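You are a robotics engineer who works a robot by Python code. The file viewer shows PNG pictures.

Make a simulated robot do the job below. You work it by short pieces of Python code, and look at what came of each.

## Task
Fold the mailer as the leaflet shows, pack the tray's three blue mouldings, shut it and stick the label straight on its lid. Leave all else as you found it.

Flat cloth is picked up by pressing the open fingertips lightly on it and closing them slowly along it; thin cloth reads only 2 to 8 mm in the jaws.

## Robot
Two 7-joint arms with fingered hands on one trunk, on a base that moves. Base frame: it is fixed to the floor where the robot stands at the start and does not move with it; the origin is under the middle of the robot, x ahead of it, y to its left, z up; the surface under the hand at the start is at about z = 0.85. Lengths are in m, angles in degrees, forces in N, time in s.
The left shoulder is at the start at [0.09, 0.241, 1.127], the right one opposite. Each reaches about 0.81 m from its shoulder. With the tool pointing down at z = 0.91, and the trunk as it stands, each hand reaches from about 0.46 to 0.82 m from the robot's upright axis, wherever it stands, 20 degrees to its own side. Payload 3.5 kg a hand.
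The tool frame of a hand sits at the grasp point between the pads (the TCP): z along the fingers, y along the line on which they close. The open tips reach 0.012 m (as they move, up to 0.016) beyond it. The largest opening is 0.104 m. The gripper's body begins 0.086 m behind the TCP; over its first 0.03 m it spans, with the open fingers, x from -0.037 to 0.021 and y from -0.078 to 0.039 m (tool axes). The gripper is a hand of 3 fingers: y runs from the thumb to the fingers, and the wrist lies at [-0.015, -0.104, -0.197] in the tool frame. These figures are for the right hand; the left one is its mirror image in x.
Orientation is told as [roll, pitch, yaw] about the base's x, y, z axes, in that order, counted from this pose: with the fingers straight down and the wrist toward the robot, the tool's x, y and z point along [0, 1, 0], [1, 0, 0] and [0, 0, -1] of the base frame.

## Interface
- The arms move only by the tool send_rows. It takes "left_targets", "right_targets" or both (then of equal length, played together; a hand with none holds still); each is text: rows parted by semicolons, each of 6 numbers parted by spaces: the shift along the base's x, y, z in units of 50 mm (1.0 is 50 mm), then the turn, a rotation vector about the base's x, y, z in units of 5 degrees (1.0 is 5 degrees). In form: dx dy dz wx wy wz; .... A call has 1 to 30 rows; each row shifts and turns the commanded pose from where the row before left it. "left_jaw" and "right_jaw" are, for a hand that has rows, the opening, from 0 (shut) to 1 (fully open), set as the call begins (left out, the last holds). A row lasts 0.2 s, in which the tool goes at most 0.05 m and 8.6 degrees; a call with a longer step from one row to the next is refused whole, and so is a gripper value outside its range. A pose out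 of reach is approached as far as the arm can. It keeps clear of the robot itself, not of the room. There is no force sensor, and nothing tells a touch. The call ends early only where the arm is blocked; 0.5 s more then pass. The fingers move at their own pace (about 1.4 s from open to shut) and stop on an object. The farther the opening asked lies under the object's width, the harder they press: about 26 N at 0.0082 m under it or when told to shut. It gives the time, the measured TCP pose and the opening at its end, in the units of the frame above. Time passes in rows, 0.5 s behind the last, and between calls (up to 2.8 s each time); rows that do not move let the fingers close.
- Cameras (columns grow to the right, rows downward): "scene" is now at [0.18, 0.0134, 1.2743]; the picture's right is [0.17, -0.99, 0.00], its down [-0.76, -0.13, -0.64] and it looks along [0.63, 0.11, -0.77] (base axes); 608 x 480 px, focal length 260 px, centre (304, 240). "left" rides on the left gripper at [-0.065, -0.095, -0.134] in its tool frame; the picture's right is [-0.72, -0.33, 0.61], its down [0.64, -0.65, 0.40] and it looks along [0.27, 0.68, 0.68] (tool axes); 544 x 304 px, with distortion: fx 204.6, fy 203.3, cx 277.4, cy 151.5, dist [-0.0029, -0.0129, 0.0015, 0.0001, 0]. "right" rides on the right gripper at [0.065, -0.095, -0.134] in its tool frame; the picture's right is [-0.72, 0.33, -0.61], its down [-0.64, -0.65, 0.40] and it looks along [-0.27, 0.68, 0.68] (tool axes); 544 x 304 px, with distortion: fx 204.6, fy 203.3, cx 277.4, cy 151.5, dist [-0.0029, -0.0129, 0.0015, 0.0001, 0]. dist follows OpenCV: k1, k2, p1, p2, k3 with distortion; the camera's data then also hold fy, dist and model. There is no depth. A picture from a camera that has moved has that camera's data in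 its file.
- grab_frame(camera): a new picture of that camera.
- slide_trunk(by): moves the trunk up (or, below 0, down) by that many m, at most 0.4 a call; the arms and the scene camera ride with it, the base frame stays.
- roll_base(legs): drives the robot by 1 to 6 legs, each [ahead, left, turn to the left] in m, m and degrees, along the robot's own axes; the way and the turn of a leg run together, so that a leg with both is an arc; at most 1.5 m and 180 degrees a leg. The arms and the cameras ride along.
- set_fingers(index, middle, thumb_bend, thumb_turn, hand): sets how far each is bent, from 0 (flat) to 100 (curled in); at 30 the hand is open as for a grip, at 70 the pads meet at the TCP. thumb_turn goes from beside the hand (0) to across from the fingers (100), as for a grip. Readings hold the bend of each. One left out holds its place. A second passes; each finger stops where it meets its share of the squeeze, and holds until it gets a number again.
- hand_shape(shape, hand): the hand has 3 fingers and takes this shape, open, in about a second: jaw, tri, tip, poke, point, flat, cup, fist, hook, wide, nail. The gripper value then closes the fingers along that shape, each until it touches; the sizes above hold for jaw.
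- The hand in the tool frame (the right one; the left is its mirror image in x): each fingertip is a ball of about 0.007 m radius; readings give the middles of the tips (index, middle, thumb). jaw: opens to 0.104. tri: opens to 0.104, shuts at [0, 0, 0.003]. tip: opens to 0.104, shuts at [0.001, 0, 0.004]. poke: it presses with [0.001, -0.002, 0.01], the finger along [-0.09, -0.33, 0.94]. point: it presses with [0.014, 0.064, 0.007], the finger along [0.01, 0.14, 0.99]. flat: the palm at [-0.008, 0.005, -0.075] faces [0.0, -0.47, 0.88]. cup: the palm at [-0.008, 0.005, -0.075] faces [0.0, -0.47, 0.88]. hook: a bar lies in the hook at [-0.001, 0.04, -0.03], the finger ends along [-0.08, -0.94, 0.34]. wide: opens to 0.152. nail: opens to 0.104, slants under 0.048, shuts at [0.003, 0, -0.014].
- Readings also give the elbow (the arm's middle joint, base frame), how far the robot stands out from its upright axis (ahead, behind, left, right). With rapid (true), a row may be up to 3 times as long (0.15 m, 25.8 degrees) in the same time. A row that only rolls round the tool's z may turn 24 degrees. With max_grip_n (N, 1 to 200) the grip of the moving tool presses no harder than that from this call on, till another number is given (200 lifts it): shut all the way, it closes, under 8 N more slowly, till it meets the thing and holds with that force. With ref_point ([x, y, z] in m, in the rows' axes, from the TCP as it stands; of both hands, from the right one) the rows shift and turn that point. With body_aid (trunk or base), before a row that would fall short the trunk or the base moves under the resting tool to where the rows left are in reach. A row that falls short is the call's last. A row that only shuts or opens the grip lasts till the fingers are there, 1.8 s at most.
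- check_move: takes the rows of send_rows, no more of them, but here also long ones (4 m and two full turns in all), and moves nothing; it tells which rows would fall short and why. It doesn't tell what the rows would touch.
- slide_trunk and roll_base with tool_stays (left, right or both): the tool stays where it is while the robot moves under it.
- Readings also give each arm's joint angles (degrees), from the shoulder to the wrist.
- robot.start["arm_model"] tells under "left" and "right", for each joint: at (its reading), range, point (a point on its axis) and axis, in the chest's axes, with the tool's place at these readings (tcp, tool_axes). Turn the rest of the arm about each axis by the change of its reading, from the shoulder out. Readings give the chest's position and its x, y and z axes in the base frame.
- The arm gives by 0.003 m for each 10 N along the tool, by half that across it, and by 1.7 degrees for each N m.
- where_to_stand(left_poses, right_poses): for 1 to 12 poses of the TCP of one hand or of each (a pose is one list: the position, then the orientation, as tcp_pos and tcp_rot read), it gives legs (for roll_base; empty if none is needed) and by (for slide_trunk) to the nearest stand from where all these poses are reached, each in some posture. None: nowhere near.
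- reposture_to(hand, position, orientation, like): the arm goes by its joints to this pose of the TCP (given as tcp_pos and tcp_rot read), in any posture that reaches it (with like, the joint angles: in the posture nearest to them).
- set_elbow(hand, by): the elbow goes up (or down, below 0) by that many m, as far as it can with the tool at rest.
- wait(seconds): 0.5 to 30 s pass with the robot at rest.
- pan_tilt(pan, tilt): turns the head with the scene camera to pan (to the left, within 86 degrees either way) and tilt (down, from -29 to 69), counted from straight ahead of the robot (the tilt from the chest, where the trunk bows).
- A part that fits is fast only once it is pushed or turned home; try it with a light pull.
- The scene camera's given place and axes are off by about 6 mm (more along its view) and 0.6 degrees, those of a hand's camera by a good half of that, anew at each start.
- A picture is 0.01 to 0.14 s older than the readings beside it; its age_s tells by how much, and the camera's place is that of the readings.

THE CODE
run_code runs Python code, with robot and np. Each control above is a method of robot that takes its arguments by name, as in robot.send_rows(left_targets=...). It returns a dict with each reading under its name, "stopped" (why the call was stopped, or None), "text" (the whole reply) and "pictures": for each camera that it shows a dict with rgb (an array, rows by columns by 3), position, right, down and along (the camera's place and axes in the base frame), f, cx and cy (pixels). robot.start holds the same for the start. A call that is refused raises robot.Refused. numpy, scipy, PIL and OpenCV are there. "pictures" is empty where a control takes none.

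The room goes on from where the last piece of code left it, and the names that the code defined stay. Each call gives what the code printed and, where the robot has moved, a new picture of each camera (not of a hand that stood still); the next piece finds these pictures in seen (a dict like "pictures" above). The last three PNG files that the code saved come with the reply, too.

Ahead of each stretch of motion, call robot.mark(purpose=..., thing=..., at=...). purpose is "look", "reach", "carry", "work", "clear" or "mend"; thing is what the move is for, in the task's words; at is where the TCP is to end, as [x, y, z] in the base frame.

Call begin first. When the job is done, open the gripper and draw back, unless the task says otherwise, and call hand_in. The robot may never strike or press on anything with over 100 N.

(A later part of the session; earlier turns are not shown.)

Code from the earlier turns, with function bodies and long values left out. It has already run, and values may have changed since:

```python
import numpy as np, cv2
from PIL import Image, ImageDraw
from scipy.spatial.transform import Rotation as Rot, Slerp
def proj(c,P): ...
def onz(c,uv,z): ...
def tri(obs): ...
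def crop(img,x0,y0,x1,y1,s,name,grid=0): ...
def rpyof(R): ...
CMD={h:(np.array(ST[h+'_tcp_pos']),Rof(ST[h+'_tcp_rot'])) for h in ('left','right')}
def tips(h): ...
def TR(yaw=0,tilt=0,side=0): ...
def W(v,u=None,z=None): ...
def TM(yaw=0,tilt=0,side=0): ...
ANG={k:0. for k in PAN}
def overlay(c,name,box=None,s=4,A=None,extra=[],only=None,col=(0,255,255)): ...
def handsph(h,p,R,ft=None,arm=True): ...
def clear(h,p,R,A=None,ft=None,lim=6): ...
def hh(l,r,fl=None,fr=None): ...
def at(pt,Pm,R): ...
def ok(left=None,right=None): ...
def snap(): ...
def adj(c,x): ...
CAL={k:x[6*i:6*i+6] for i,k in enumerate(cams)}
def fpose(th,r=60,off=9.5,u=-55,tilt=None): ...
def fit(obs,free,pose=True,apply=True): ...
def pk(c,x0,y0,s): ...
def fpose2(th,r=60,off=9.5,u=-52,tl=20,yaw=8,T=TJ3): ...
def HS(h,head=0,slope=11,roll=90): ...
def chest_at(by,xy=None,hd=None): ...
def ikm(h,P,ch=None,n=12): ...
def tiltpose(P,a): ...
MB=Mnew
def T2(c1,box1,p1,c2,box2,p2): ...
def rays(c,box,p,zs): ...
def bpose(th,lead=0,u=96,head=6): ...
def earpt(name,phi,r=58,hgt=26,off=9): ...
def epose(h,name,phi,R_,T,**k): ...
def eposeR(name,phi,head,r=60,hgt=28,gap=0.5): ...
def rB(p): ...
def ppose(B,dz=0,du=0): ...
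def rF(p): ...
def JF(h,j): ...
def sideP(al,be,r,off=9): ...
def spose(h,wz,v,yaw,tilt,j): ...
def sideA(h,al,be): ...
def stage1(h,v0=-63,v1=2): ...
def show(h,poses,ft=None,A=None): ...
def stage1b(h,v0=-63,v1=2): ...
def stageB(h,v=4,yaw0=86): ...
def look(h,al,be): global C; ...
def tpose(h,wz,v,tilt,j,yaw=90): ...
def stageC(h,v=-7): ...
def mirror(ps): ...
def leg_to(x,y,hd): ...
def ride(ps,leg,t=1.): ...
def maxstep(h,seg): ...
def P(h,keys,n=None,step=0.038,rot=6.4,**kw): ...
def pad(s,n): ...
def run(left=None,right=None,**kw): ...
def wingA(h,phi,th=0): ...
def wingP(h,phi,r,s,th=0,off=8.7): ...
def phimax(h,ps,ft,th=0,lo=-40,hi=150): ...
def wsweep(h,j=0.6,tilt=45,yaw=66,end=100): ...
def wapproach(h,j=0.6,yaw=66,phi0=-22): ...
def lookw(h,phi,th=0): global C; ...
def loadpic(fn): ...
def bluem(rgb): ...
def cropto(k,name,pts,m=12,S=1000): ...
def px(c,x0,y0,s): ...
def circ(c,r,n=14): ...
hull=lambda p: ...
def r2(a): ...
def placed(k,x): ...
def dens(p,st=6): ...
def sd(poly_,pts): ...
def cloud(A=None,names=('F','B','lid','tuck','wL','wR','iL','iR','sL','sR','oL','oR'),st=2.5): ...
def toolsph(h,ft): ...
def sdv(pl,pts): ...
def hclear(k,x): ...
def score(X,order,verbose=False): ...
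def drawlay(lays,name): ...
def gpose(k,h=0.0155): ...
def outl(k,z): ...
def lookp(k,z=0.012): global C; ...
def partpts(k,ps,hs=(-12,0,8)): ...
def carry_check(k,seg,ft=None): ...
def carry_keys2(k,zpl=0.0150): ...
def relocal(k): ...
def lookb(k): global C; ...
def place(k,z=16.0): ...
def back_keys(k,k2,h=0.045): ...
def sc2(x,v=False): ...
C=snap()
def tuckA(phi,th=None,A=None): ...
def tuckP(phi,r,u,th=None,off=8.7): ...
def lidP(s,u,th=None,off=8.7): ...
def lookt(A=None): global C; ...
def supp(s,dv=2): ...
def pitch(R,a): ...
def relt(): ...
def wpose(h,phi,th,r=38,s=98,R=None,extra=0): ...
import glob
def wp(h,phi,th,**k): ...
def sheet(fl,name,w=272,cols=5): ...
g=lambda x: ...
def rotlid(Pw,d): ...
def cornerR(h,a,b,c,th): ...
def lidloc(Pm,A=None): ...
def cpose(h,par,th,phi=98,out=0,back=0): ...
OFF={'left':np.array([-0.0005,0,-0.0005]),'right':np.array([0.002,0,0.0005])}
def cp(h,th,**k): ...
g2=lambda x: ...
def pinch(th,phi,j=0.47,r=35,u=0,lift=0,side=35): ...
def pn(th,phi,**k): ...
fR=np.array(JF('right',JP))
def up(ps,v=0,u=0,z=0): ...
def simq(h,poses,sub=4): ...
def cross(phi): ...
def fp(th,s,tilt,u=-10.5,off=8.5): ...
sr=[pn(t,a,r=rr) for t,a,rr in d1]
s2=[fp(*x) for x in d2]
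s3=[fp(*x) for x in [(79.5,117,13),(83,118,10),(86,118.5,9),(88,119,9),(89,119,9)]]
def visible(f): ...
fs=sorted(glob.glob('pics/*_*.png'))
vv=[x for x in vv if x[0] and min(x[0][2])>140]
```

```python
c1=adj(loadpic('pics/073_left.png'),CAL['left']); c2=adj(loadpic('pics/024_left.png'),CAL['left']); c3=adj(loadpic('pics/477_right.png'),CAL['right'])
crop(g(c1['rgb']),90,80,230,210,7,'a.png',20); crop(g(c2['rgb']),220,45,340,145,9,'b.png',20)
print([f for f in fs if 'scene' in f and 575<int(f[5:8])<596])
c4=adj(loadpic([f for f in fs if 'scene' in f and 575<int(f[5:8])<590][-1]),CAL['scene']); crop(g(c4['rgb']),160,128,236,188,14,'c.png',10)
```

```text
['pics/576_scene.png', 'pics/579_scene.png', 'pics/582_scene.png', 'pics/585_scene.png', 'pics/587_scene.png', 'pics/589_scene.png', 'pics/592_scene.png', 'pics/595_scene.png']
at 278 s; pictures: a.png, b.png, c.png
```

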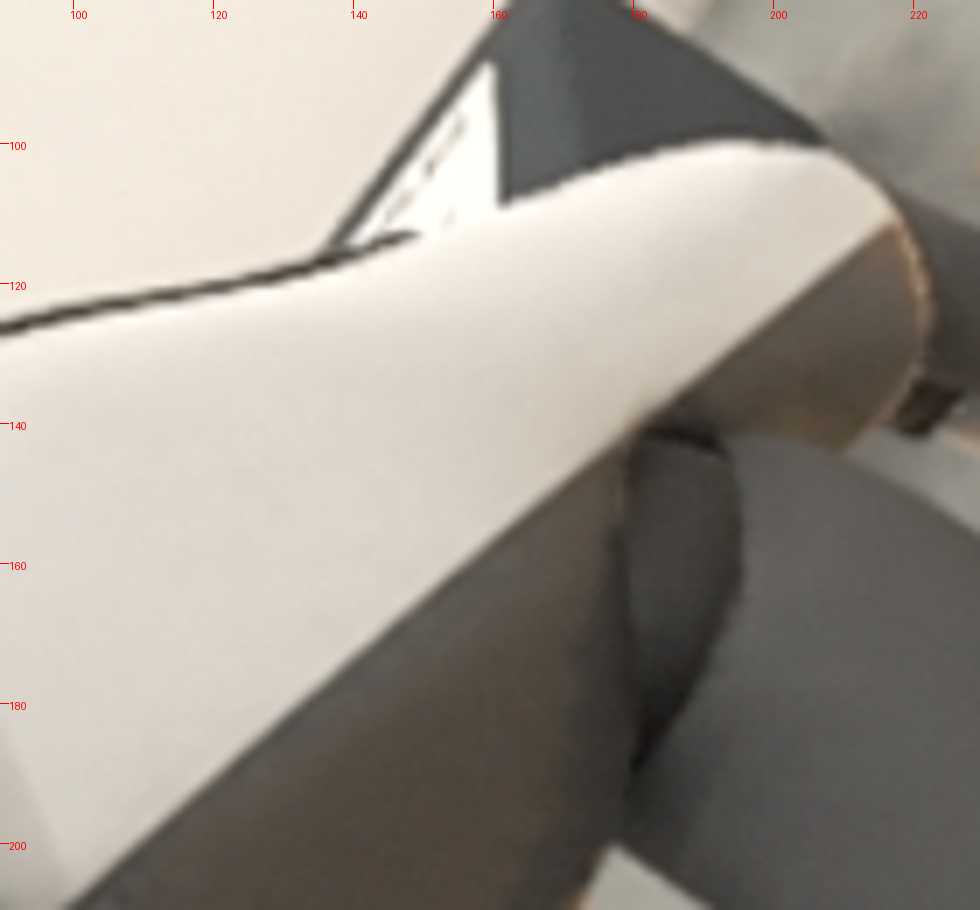

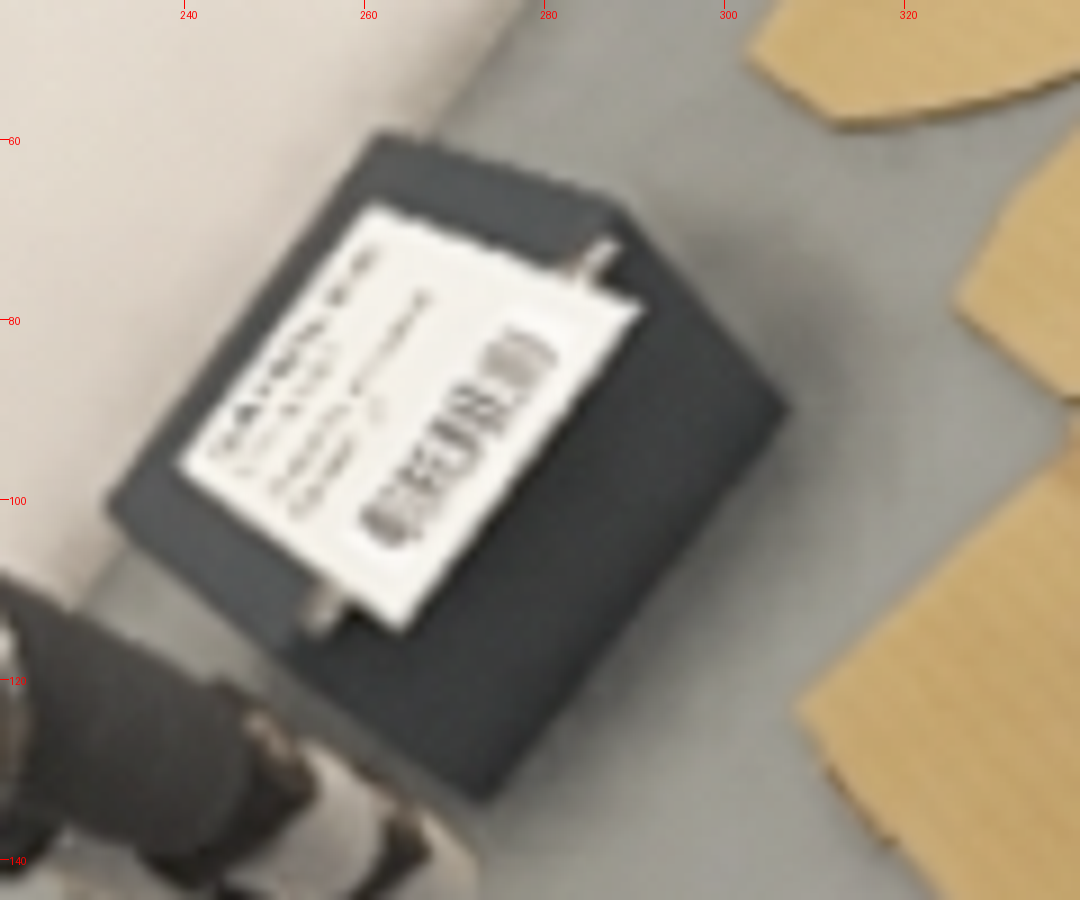

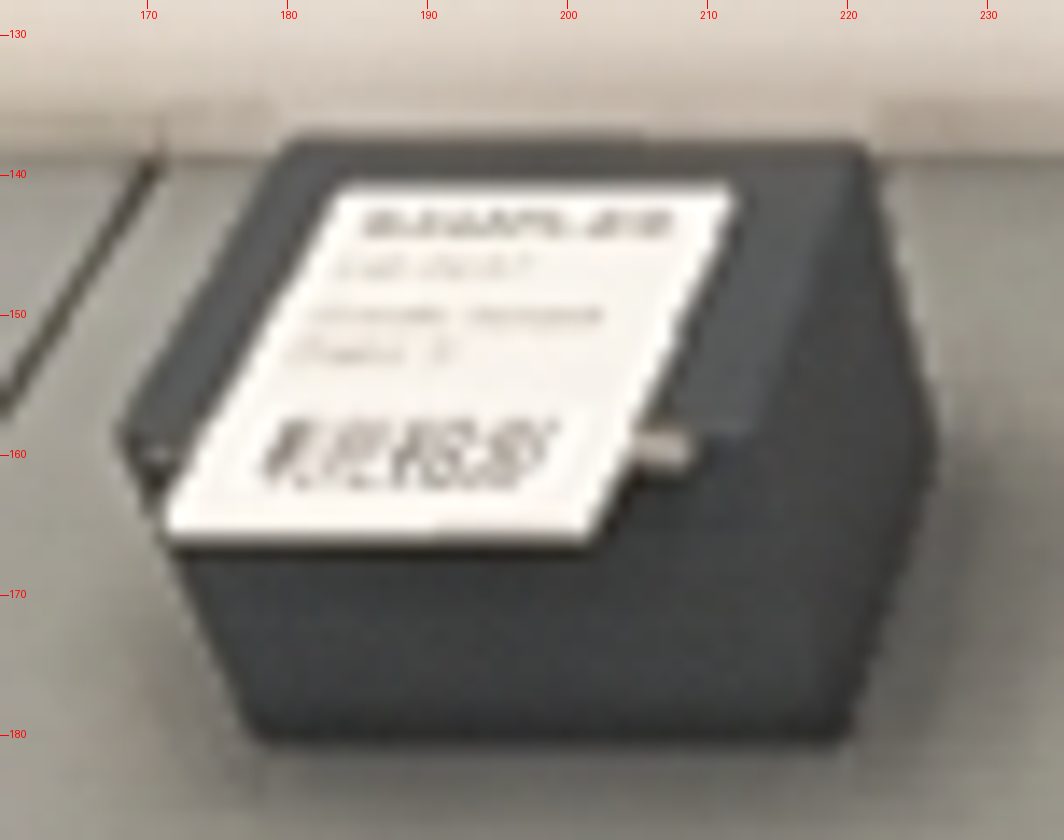

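```python
crop(g(c3['rgb']),250,0,350,80,10,'a.png',20)
c5=adj(loadpic('pics/603_right.png'),CAL['right']); crop(g(c5['rgb']),185,40,270,110,12,'b.png',20)
c6=adj(loadpic('pics/278_right.png'),CAL['right']); crop(g(c6['rgb']),385,110,470,180,12,'c.png',20)
```

```text
at 278 s; pictures: a.png, b.png, c.png
```

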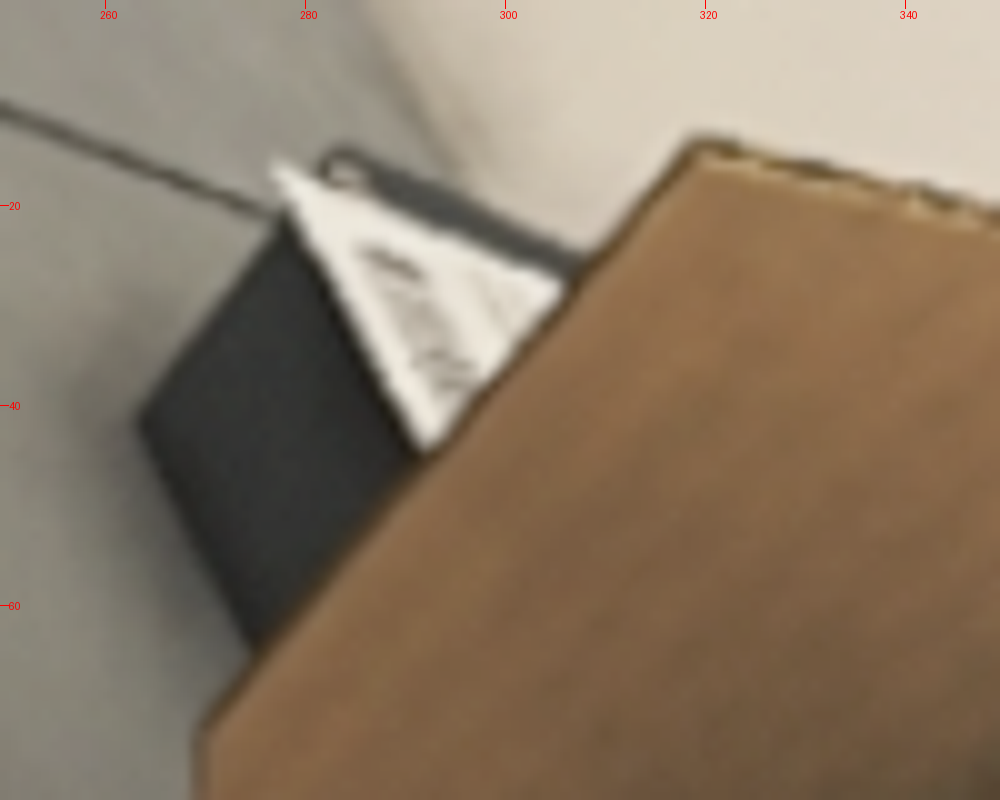

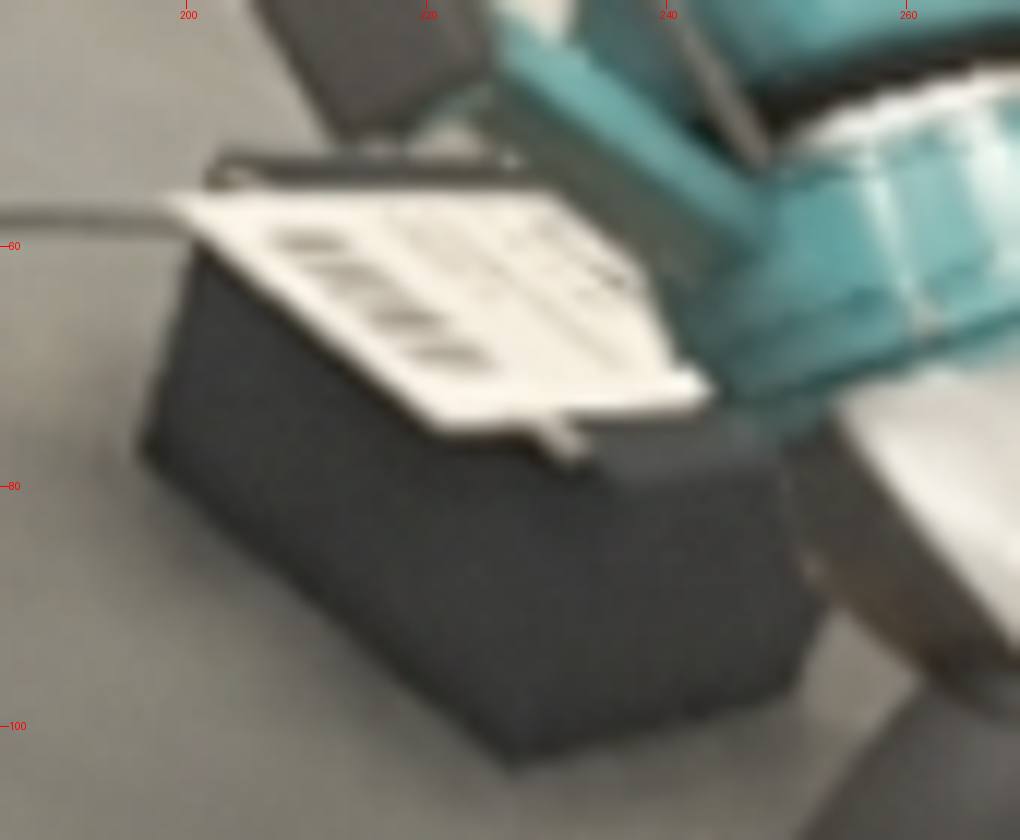

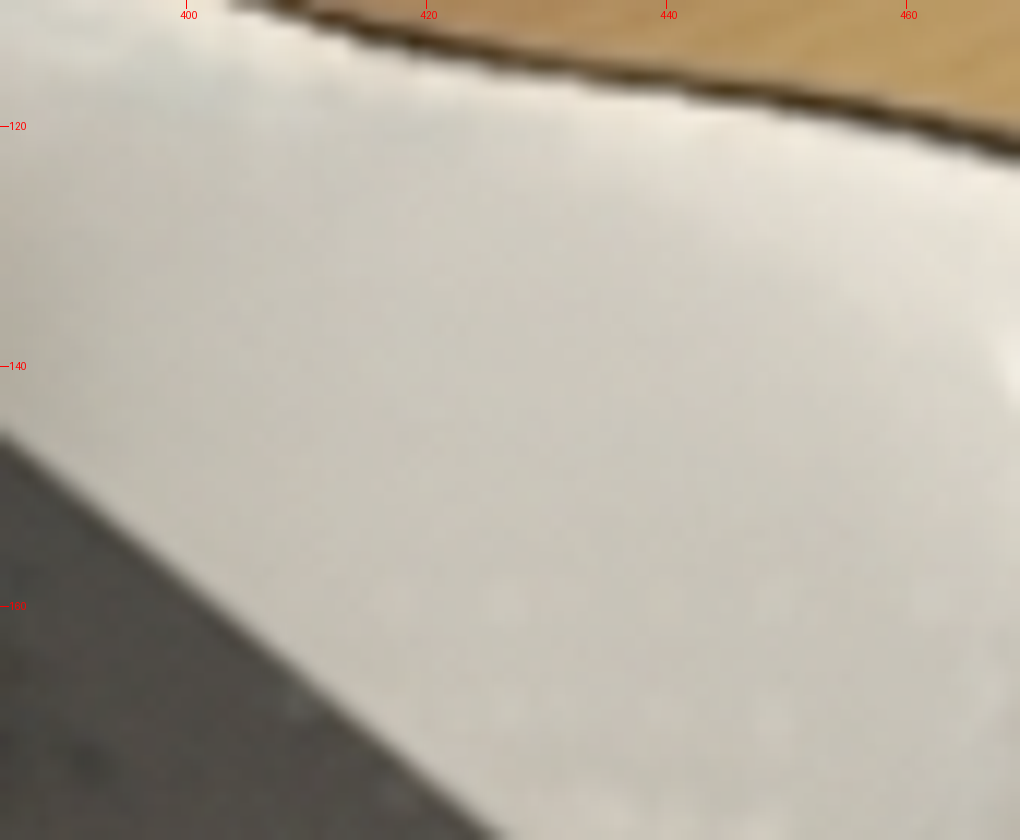

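```python
u2=lambda X,Y:(c2,(220+X/9-.5,45+Y/9-.5)); u4=lambda X,Y:(c4,(160+X/14-.5,128+Y/14-.5)); u3=lambda X,Y:(c3,(250+X/10-.5,Y/10-.5)); u5=lambda X,Y:(c5,(185+X/12-.5,40+Y/12-.5)); u1=lambda X,Y:(c1,(90+X/7-.5,80+Y/7-.5))
pts={'lab front-left':[u2(401,635),u4(158,540),u3(268,153),u5(158,194)],
'lab front-right':[u2(647,308),u4(590,541),u3(428,457),u5(442,436)],
'lab back-left':[u2(172,466),u4(338,186),u5(552,193)],
'lab back-right':[u2(372,201),u4(740,186),u1(494,58),u5(720,398)],
'box bot front-left':[u2(485,806),u4(258,748),u3(135,420),u5(135,455)],
'box bot front-right':[u2(793,410),u4(848,748),u5(510,770)],
'box top front-right':[u2(618,200),u4(752,435),u5(628,488)],
'box top back-right':[u2(375,128),u4(868,143)],
'box top back-left':[u2(103,505),u4(285,135)],
'bar right':[u2(615,240),u4(692,450),u5(577,452)]}
DP={}
for k,o in pts.items():
    DP[k],res=tri(o); print(k,np.round(DP[k],4),[r.tolist() for r in res])
# best leaflet views
def vis2(f,Pw):
    try: c=loadpic(f)
    except Exception: return None
    uv=proj(c,Pw); H,Wd=c['rgb'].shape[:2]
    if 40<uv[0]<Wd-40 and 30<uv[1]<H-30: return round(float(np.linalg.norm(Pw-c['position'])),3),np.round(uv).tolist()
Pl=np.array([0.79,-0.46,0.90])
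vv=[(vis2(f,Pl),f) for f in fs if 'right' in f]; vv=[x for x in vv if x[0]]; vv.sort(key=lambda x:x[0][0])
for x in vv[:16]: print(x)
```

```text
lab front-left [0.7711 0.3835 0.9207] [[-0.9, -2.0], [-1.5, -0.1], [-0.9, 2.2], [-0.4, -0.0]]
lab front-right [0.7662 0.3049 0.9236] [[-0.2, -1.1], [-1.8, 0.3], [1.0, 4.6], [-1.2, -1.6]]
lab back-left [0.8949 0.3867 0.9195] [[-0.7, -0.9], [-0.4, 0.1], [-0.2, 0.8]]
lab back-right [0.8779 0.307  0.924 ] [[1.0, -0.0], [-2.7, 2.1], [1.4, 0.2], [3.5, -1.2]]
box bot front-left [0.8076 0.403  0.8461] [[-1.1, -1.8], [-1.0, 0.4], [-1.0, 1.1], [0.0, 0.1]]
box bot front-right [0.8077 0.2839 0.8461] [[-0.7, -1.1], [-0.7, 0.8], [0.3, 0.5]]
box top front-right [0.8081 0.2842 0.9177] [[-0.4, -0.6], [-0.5, 0.6], [0.4, 0.3]]
box top back-right [0.924  0.2861 0.9146] [[0.0, 0.0], [-0.0, -0.0]]
box top back-left [0.9237 0.4068 0.9132] [[-0.6, -0.4], [0.2, 0.6]]
bar right [0.7991 0.2927 0.9198] [[-1.0, -1.3], [-0.6, 0.7], [0.1, 0.7]]
((0.303, [396.0, 187.0]), 'pics/404_right.png')
((0.303, [396.0, 187.0]), 'pics/405_right.png')
((0.303, [397.0, 187.0]), 'pics/411_right.png')
((0.303, [397.0, 187.0]), 'pics/412_right.png')
((0.322, [363.0, 187.0]), 'pics/398_right.png')
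((0.322, [363.0, 187.0]), 'pics/399_right.png')
((0.35, [390.0, 148.0]), 'pics/431_right.png')
((0.35, [390.0, 148.0]), 'pics/432_right.png')
((0.35, [391.0, 147.0]), 'pics/436_right.png')
((0.42, [392.0, 125.0]), 'pics/460_right.png')
((0.42, [392.0, 125.0]), 'pics/461_right.png')
((0.431, [377.0, 130.0]), 'pics/454_right.png')
((0.431, [377.0, 130.0]), 'pics/455_right.png')
((0.431, [376.0, 132.0]), 'pics/468_right.png')
((0.431, [376.0, 132.0]), 'pics/469_right.png')
((0.431, [376.0, 132.0]), 'pics/471_right.png')
at 278 s; pictures: none, as the robot has not moved
```

```python
src=np.float32([[388,59.5],[557,55.5],[526,185.5],[381,192.5]])
c4r=np.array(Image.open('pics/589_scene.png').convert('RGB'))
P_=[onz(c4,(381,192.5),0.8503),onz(c4,(527,184),0.8503)]
print(P_)
# plane from the bottom edge and a top corner seen in two views
c7=adj(loadpic('pics/627_right.png'),CAL['right']); cl_=C['left']
tl,res=tri([(c4,(388,60)),(cl_,(90.5,24)),(c7,(507.5,83.5))]); print(tl,res)
ex=(P_[1]-P_[0]); Wl=np.linalg.norm(ex); ex/=Wl; ey=tl-P_[0]; ey-=ex*(ey@ex); Hl=np.linalg.norm(ey); ey/=Hl; print(Wl,Hl)
def rect(c,x0,x1,y0,y1,res=0.0003):
    X,Y=np.meshgrid(np.arange(x0,x1,res),np.arange(y1,y0,-res)); uv=proj(c,P_[0]+X[...,None]*ex+Y[...,None]*ey).astype(np.float32)
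    return cv2.remap(c['rgb'],uv[...,0],uv[...,1],cv2.INTER_CUBIC)
Image.fromarray(rect(adj(loadpic('pics/436_right.png'),CAL['right']),0,0.43,0,0.2,0.00035)).save('a.png')
Image.fromarray(rect(adj(loadpic('pics/399_right.png'),CAL['right']),0,0.43,0,0.2,0.00035)).save('b.png')
Image.fromarray(rect(c4,0,0.43,0,0.2,0.00035)).save('c.png')
```

```text
[array([ 0.7624, -0.1628,  0.8503]), array([ 0.8059, -0.5827,  0.8503])]
[ 0.9081 -0.1437  1.116 ] [array([ 0. , -0.1]), array([-0.5, -0.7]), array([-0.8,  0.6])]
0.42212156746619 0.30360460877440376
at 278 s; pictures: a.png, b.png, c.png
```

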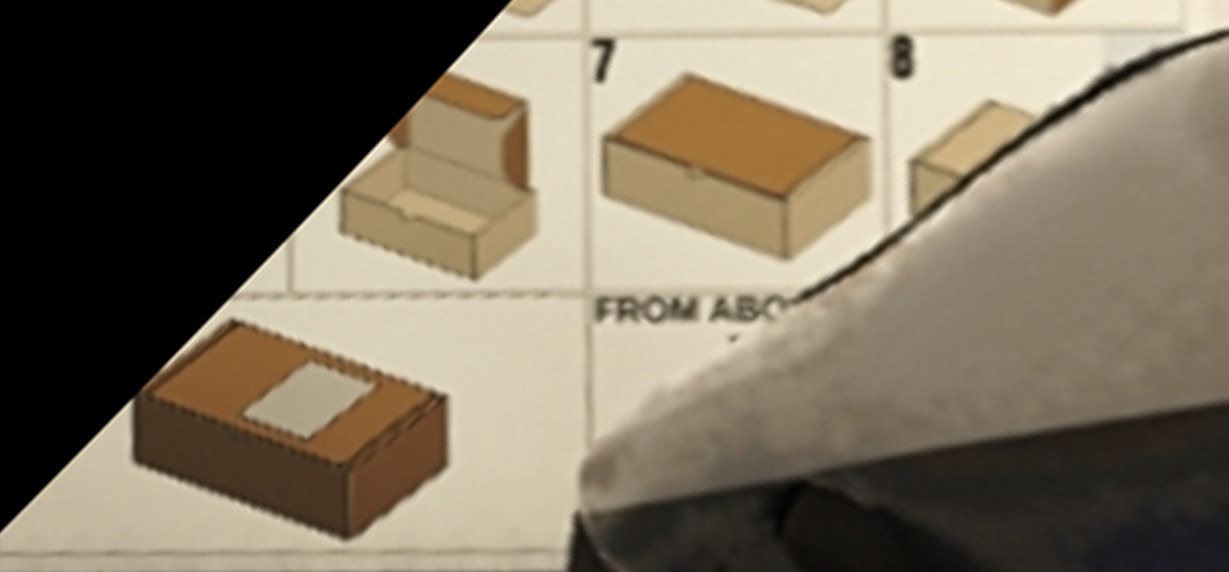

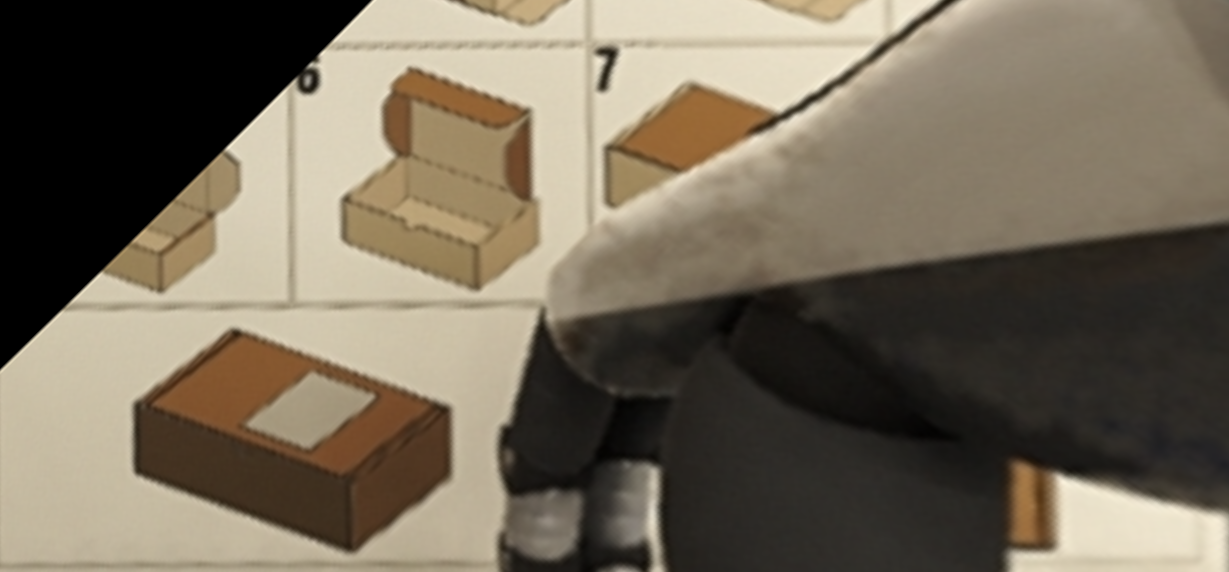

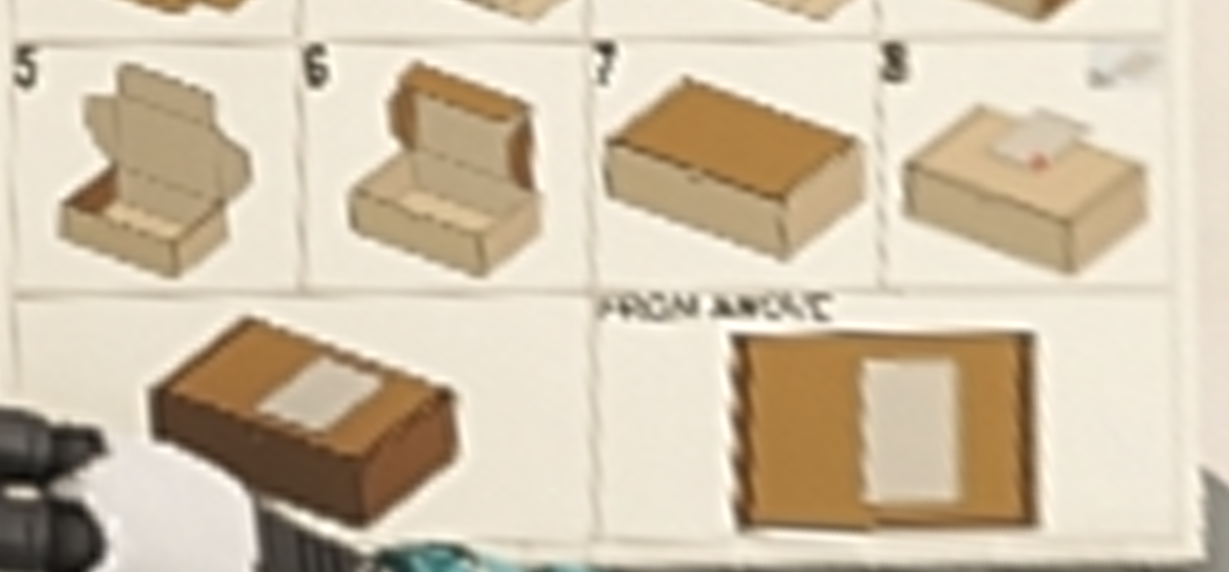

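```python
def RL(head,slope,spin,up_=False):
    """pinch plane slopes down by 'slope' along 'head'; hand spun about the pinch line (spin>0: wrist to the left)"""
    R=TR(head,90-slope)
    if up_: R=R@Rot.from_euler('z',180,degrees=True).as_matrix()
    n=R[:,1]*(-1 if up_ else 1)
    return Rot.from_rotvec(-np.radians(spin)*n).as_matrix()@R
f0=np.array(JF('left',0.0))
for up_,sl0 in ((False,30),(False,35),(True,0),(True,10)):
  for spin in (0,25,40):
    pk_=(np.array([0.782,0.345,0.921]),RL(0,sl0,spin,up_)); pl_=(W(-45,-19,100),RL(MB['yaw'],32,spin,up_))
    low=min((c_[2]-r0-0.8503,nm) for c_,r0,nm in handsph('left',*pk_,JF('left',0.2)))
    print(up_,sl0,spin,'low',round(low[0]*1000),low[1],'pick',ikm('left',pk_,n=6),'place',ikm('left',pl_,n=6))
```

```text
False 30 0 low 23 cam pick (43, [65.0, 41.0, -77.0, 70.0, 121.0, 39.0, -49.0], np.float64(1.025)) place (19, [40.0, -4.0, -73.0, 97.0, -68.0, -96.0, 71.0], np.float64(0.905))
False 30 25 low 22 wrist pick (39, [47.0, 18.0, -2.0, 51.0, 125.0, -32.0, -95.0], np.float64(0.949)) place (27, [20.0, 4.0, -56.0, 111.0, -71.0, -57.0, 79.0], np.float64(0.865))
False 30 40 low 6 wrist pick None place (12, [0.0, -11.0, -30.0, 114.0, -58.0, -13.0, 61.0], np.float64(0.865))
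False 35 0 low 39 cam pick (39, [40.0, 16.0, -10.0, 73.0, -7.0, -10.0, 26.0], np.float64(0.922)) place (19, [40.0, -4.0, -73.0, 97.0, -68.0, -96.0, 71.0], np.float64(0.905))
False 35 25 low 39 wrist pick (43, [47.0, 22.0, -9.0, 55.0, 121.0, -26.0, -82.0], np.float64(0.954)) place (27, [20.0, 4.0, -56.0, 111.0, -71.0, -57.0, 79.0], np.float64(0.865))
False 35 40 low 22 wrist pick (9, [68.0, 21.0, -19.0, 11.0, 144.0, -56.0, -98.0], np.float64(1.033)) place (12, [0.0, -11.0, -30.0, 114.0, -58.0, -13.0, 61.0], np.float64(0.865))
True 0 0 low 22 middle pick (51, [87.0, 40.0, -96.0, 76.0, 35.0, -39.0, -114.0], np.float64(1.104)) place (21, [104.0, -2.0, -98.0, 89.0, 75.0, -88.0, -71.0], np.float64(1.181))
True 0 25 low 22 middle pick None place (36, [98.0, 15.0, -92.0, 108.0, 63.0, -76.0, -86.0], np.float64(1.148))
True 0 40 low 22 middle pick (4, [104.0, 33.0, -143.0, 48.0, 22.0, 33.0, -93.0], np.float64(1.157)) place (31, [94.0, 24.0, -91.0, 113.0, 62.0, -63.0, -99.0], np.float64(1.134))
True 10 0 low 30 middle pick (44, [93.0, 38.0, -100.0, 71.0, 56.0, -43.0, -128.0], np.float64(1.127)) place (21, [104.0, -2.0, -98.0, 89.0, 75.0, -88.0, -71.0], np.float64(1.181))
True 10 25 low 29 index pick None place (36, [98.0, 15.0, -92.0, 108.0, 63.0, -76.0, -86.0], np.float64(1.148))
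True 10 40 low 27 index pick None place (31, [94.0, 24.0, -91.0, 113.0, 62.0, -63.0, -99.0], np.float64(1.134))
at 278 s; pictures: none, as the robot has not moved
```

```python
ANG.update(lid=90.5,tuck=89,B=90.5)
Rg=RL(0,6,0,True); pre=(np.array([0.742,0.345,0.926]),Rg)
fL2=np.array(JF('left',0.25))
s_=Slerp([0,1],Rot.from_matrix([CMD['left'][1],Rg]))
keys=[up(CMD['left'],12,10,26),(np.array([0.685,0.20,0.985]),s_(0.4).as_matrix()),(np.array([0.705,0.325,0.96]),s_(0.85).as_matrix()),pre]
sl=P('left',keys,rot=7.4)
def dbox(h,ps,ft):
    out=[]
    for c_,r0,nm in handsph(h,*ps,ft):
        d=np.linalg.norm(np.maximum(0,np.maximum(np.array([0.768,0.284,0.85])-c_,c_-np.array([0.925,0.405,0.922]))))-r0; out.append((round(d*1000),nm))
    return min(out)
for ps in sl: print(np.round(ps[0],3),np.round(rpyof(ps[1])),clear('left',*ps,None,fL2,25),dbox('left',ps,fL2))
simq('left',sl)
wait=at(fR[1],(35,-85,135),TM(55,8))
sr=P('right',[up(CMD['right'],0,0,22),at(fR[1],(-10,-45,125),TM(25,9,8)),wait])
print([clear('right',*ps,None,fR,8) for ps in sr]); print([hh(a,b,fL2,fR)[0] for a,b in zip(sl,pad(sr,len(sl)))]); print(len(sl),len(sr),ok(sl,pad(sr,len(sl))))
```

```text
[0.665 0.097 0.932] [-14.  -9. -68.] {'B': ('indextip', 4.6), 'lid': ('indextip', 5.1)} (147, 'wrist')
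[0.669 0.106 0.943] [-13.  -8. -70.] {'B': ('thumbtip', 14.4), 'lid': ('thumbtip', 15.0)} (152, 'wrist')
[0.671 0.116 0.95 ] [-10.  -7. -73.] {'B': ('indextip', 23.5), 'lid': ('indextip', 23.4)} (160, 'wrist')
[0.674 0.126 0.958] [ -6.  -4. -77.] {} (157, 'thumb')
[0.676 0.136 0.965] [ -2.  -1. -81.] {} (151, 'thumb')
[0.678 0.147 0.971] [  2.   2. -86.] {} (145, 'thumb')
[0.679 0.159 0.977] [  5.   6. -90.] {} (139, 'thumb')
[0.681 0.171 0.981] [  9.  10. -94.] {} (131, 'thumbtip')
[0.683 0.184 0.984] [ 13.  15. -99.] {} (123, 'thumbtip')
[0.685 0.198 0.985] [  16.   21. -103.] {} (115, 'thumbtip')
[0.687 0.214 0.985] [  19.   26. -107.] {} (106, 'thumbtip')
[0.689 0.231 0.983] [  22.   32. -111.] {} (98, 'thumbtip')
[0.691 0.249 0.981] [  25.   38. -114.] {} (92, 'thumbtip')
[0.693 0.267 0.978] [  27.   44. -118.] {} (85, 'middletip')
[0.695 0.284 0.975] [  29.   50. -122.] {} (76, 'middletip')
[0.697 0.299 0.971] [  30.   56. -126.] {} (70, 'middletip')
[0.7   0.311 0.966] [  31.   61. -129.] {} (65, 'middletip')
[0.703 0.321 0.962] [  31.   66. -134.] {} (60, 'middletip')
[0.708 0.329 0.957] [  30.   71. -139.] {} (54, 'middletip')
[0.716 0.334 0.95 ] [  28.   75. -144.] {} (45, 'middletip')
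[0.725 0.339 0.941] [  23.   79. -152.] {} (34, 'middletip')
[0.734 0.342 0.933] [  14.   82. -163.] {} (25, 'middletip')
[0.742 0.345 0.926] [   0.   84. -180.] {} (17, 'indextip')
[ 87  12 -68  37 111 -70 -49] 0.0001 [0.41 0.33 1.1 ]
[ 89  11 -68  35 111 -72 -51] 0.0 [0.41 0.33 1.11]
[ 91  11 -69  34 110 -74 -55] 0.0 [0.41 0.32 1.12]
[ 93  11 -70  33 108 -76 -58] 0.0 [0.41 0.32 1.13]
[ 94  11 -71  34 107 -78 -62] 0.0 [0.41 0.32 1.14]
[ 96  11 -73  35 105 -80 -65] 0.0 [0.41 0.32 1.15]
[ 97  13 -74  38 103 -80 -68] 0.0 [0.41 0.33 1.15]
[ 98  14 -76  43 100 -81 -71] 0.0 [0.41 0.34 1.16]
[ 99  17 -78  48  98 -81 -74] 0.0 [0.41 0.35 1.16]
[100  19 -79  53  95 -80 -77] 0.0 [0.41 0.36 1.16]
[100  22 -81  59  92 -79 -81] 0.0001 [0.4  0.38 1.17]
[100  25 -83  65  88 -78 -84] 0.0001 [0.4  0.39 1.17]
[100  29 -85  71  84 -76 -87] 0.0001 [0.39 0.41 1.17]
[100  32 -87  77  80 -74 -91] 0.0001 [0.38 0.43 1.16]
[100  36 -89  82  76 -72 -94] 0.0001 [0.37 0.45 1.16]
[ 99  39 -90  86  71 -69 -98] 0.0001 [0.36 0.46 1.16]
[  99   42  -92   89   66  -66 -101] 0.0001 [0.35 0.47 1.16]
[  98   44  -94   92   61  -63 -104] 0.0001 [0.35 0.48 1.15]
[  97   46  -95   93   57  -60 -106] 0.0001 [0.34 0.49 1.15]
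[  96   47  -97   93   52  -56 -109] 0.0001 [0.34 0.49 1.14]
[  95   47  -98   91   48  -52 -111] 0.0001 [0.34 0.49 1.14]
[  93   46  -99   89   45  -49 -113] 0.0001 [0.34 0.49 1.13]
[  92   46 -100   87   42  -45 -115] 0.0 [0.34 0.49 1.13]
[{}, {}, {}, {}, {}, {}, {}, {}, {}, {}]
[109, 110, 105, 98, 95, 95, 99, 106, 117, 130, 142, 157, 173, 191, 210, 229, 244, 253, 261, 267, 272, 277, 281]
23 10 True
at 278 s; pictures: scene
```

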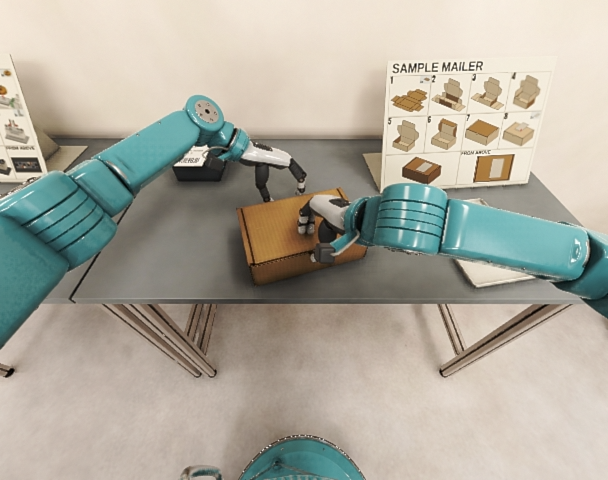

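```python
sl=P('left',keys,n=20,rot=7.4)
robot.mark(purpose='reach',thing='label',at=[float(x) for x in pre[0]])
r=run(sl,sr,lj=0.25)
C=snap()
LB=[DP['lab front-left'],DP['lab front-right'],DP['lab back-right'],DP['lab back-left']]
overlay(C['left'],'b.png',s=2,only=[],extra=LB+list(tips('left')))
overlay(C['right'],'c.png',s=2,only=['lid','F','sL','sR'])
overlay(C['scene'],'a.png',box=(140,90,420,300),s=4,only=['lid','F','sL','sR'],extra=LB+list(tips('left')))
```

```text
left t 283.2 pos [0.7428 0.3461 0.9262] rpy [0.7, 84.0, -179.4] err mm [0.8 1.1 0.2] deg [-0.1 -0.  -0.1] gap 0.0244 bend [60.0, 60.0, 61.0, 100.0] q [92.3, 46.3, -99.4, 87.4, 42.4, -45.4, -115.3]
right t 283.2 pos [ 0.617  -0.04    0.9842] rpy [0.2, -8.1, 72.0] err mm [-2.2 -0.6 -0.8] deg [ 0.2  0.2 -0.1] gap 0.0469 bend [52.0, 52.0, 51.0, 100.0] q [86.9, 34.4, -68.2, 81.4, 99.5, -63.0, -31.2]
at 283 s; pictures: scene, right, left, b.png, c.png, a.png
```

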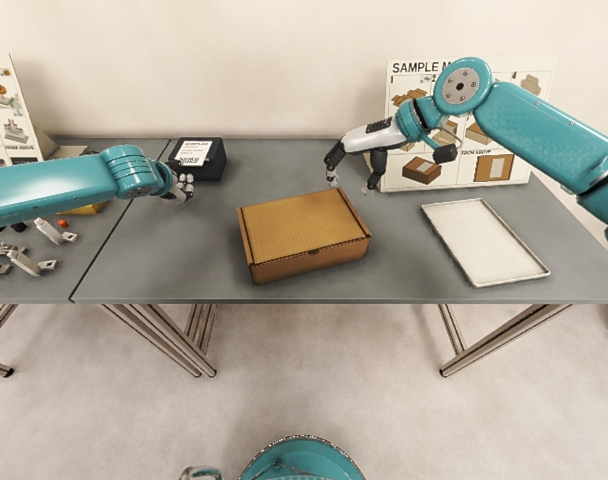

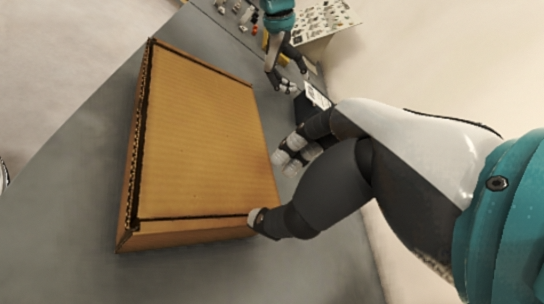

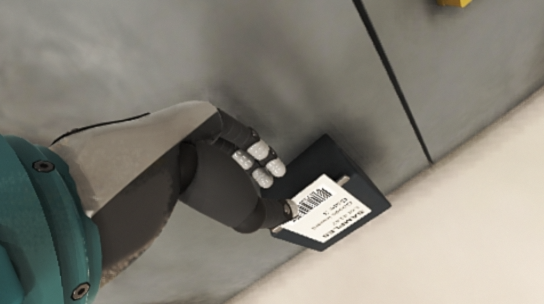

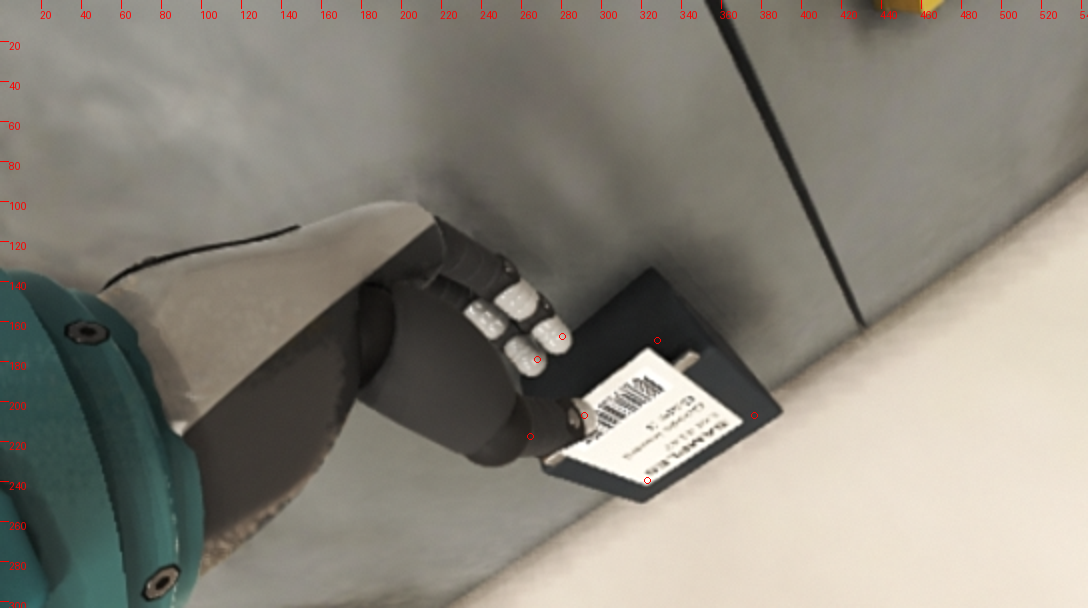

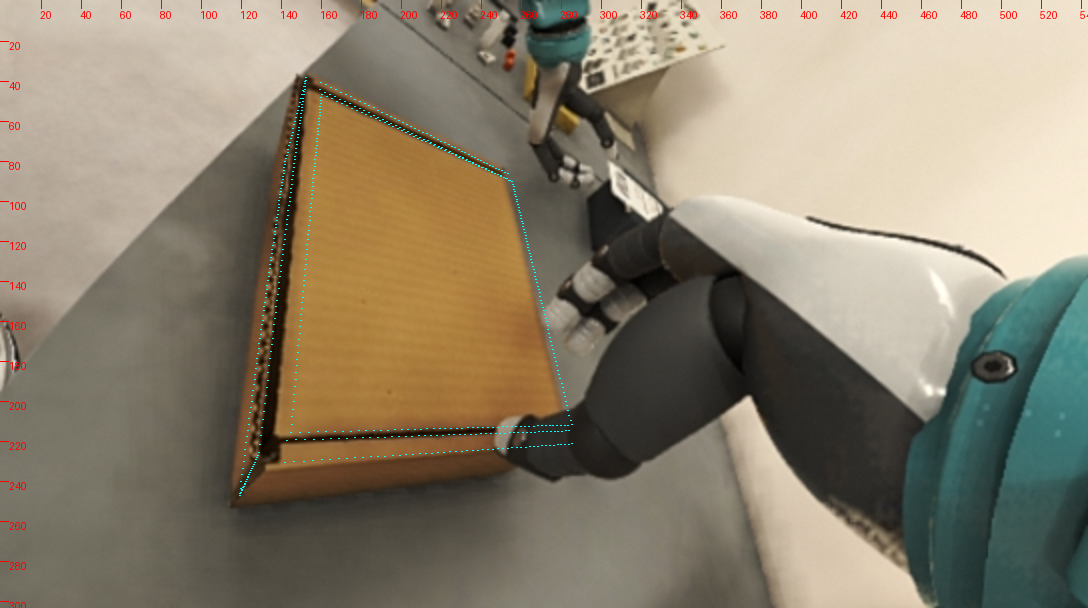

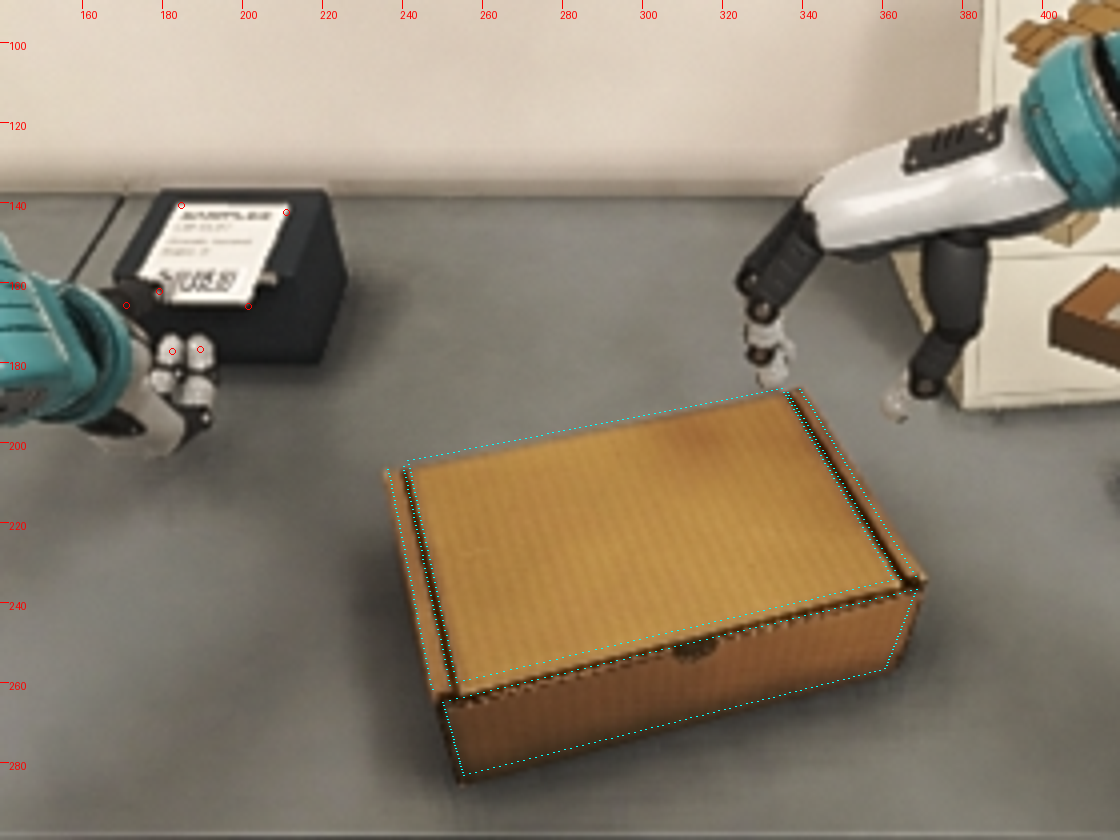

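```python
crop(C['left']['rgb'],250,125,400,260,7,'a.png',20); crop(C['right']['rgb'],260,55,345,130,12,'b.png',20); crop(C['scene']['rgb'],160,128,236,195,14,'c.png',10)
print(np.round(tips('left'),4))
```

```text
[[0.7446 0.3522 0.9055]
 [0.7455 0.3349 0.9059]
 [0.748  0.3464 0.946 ]]
at 283 s; pictures: a.png, b.png, c.png
```

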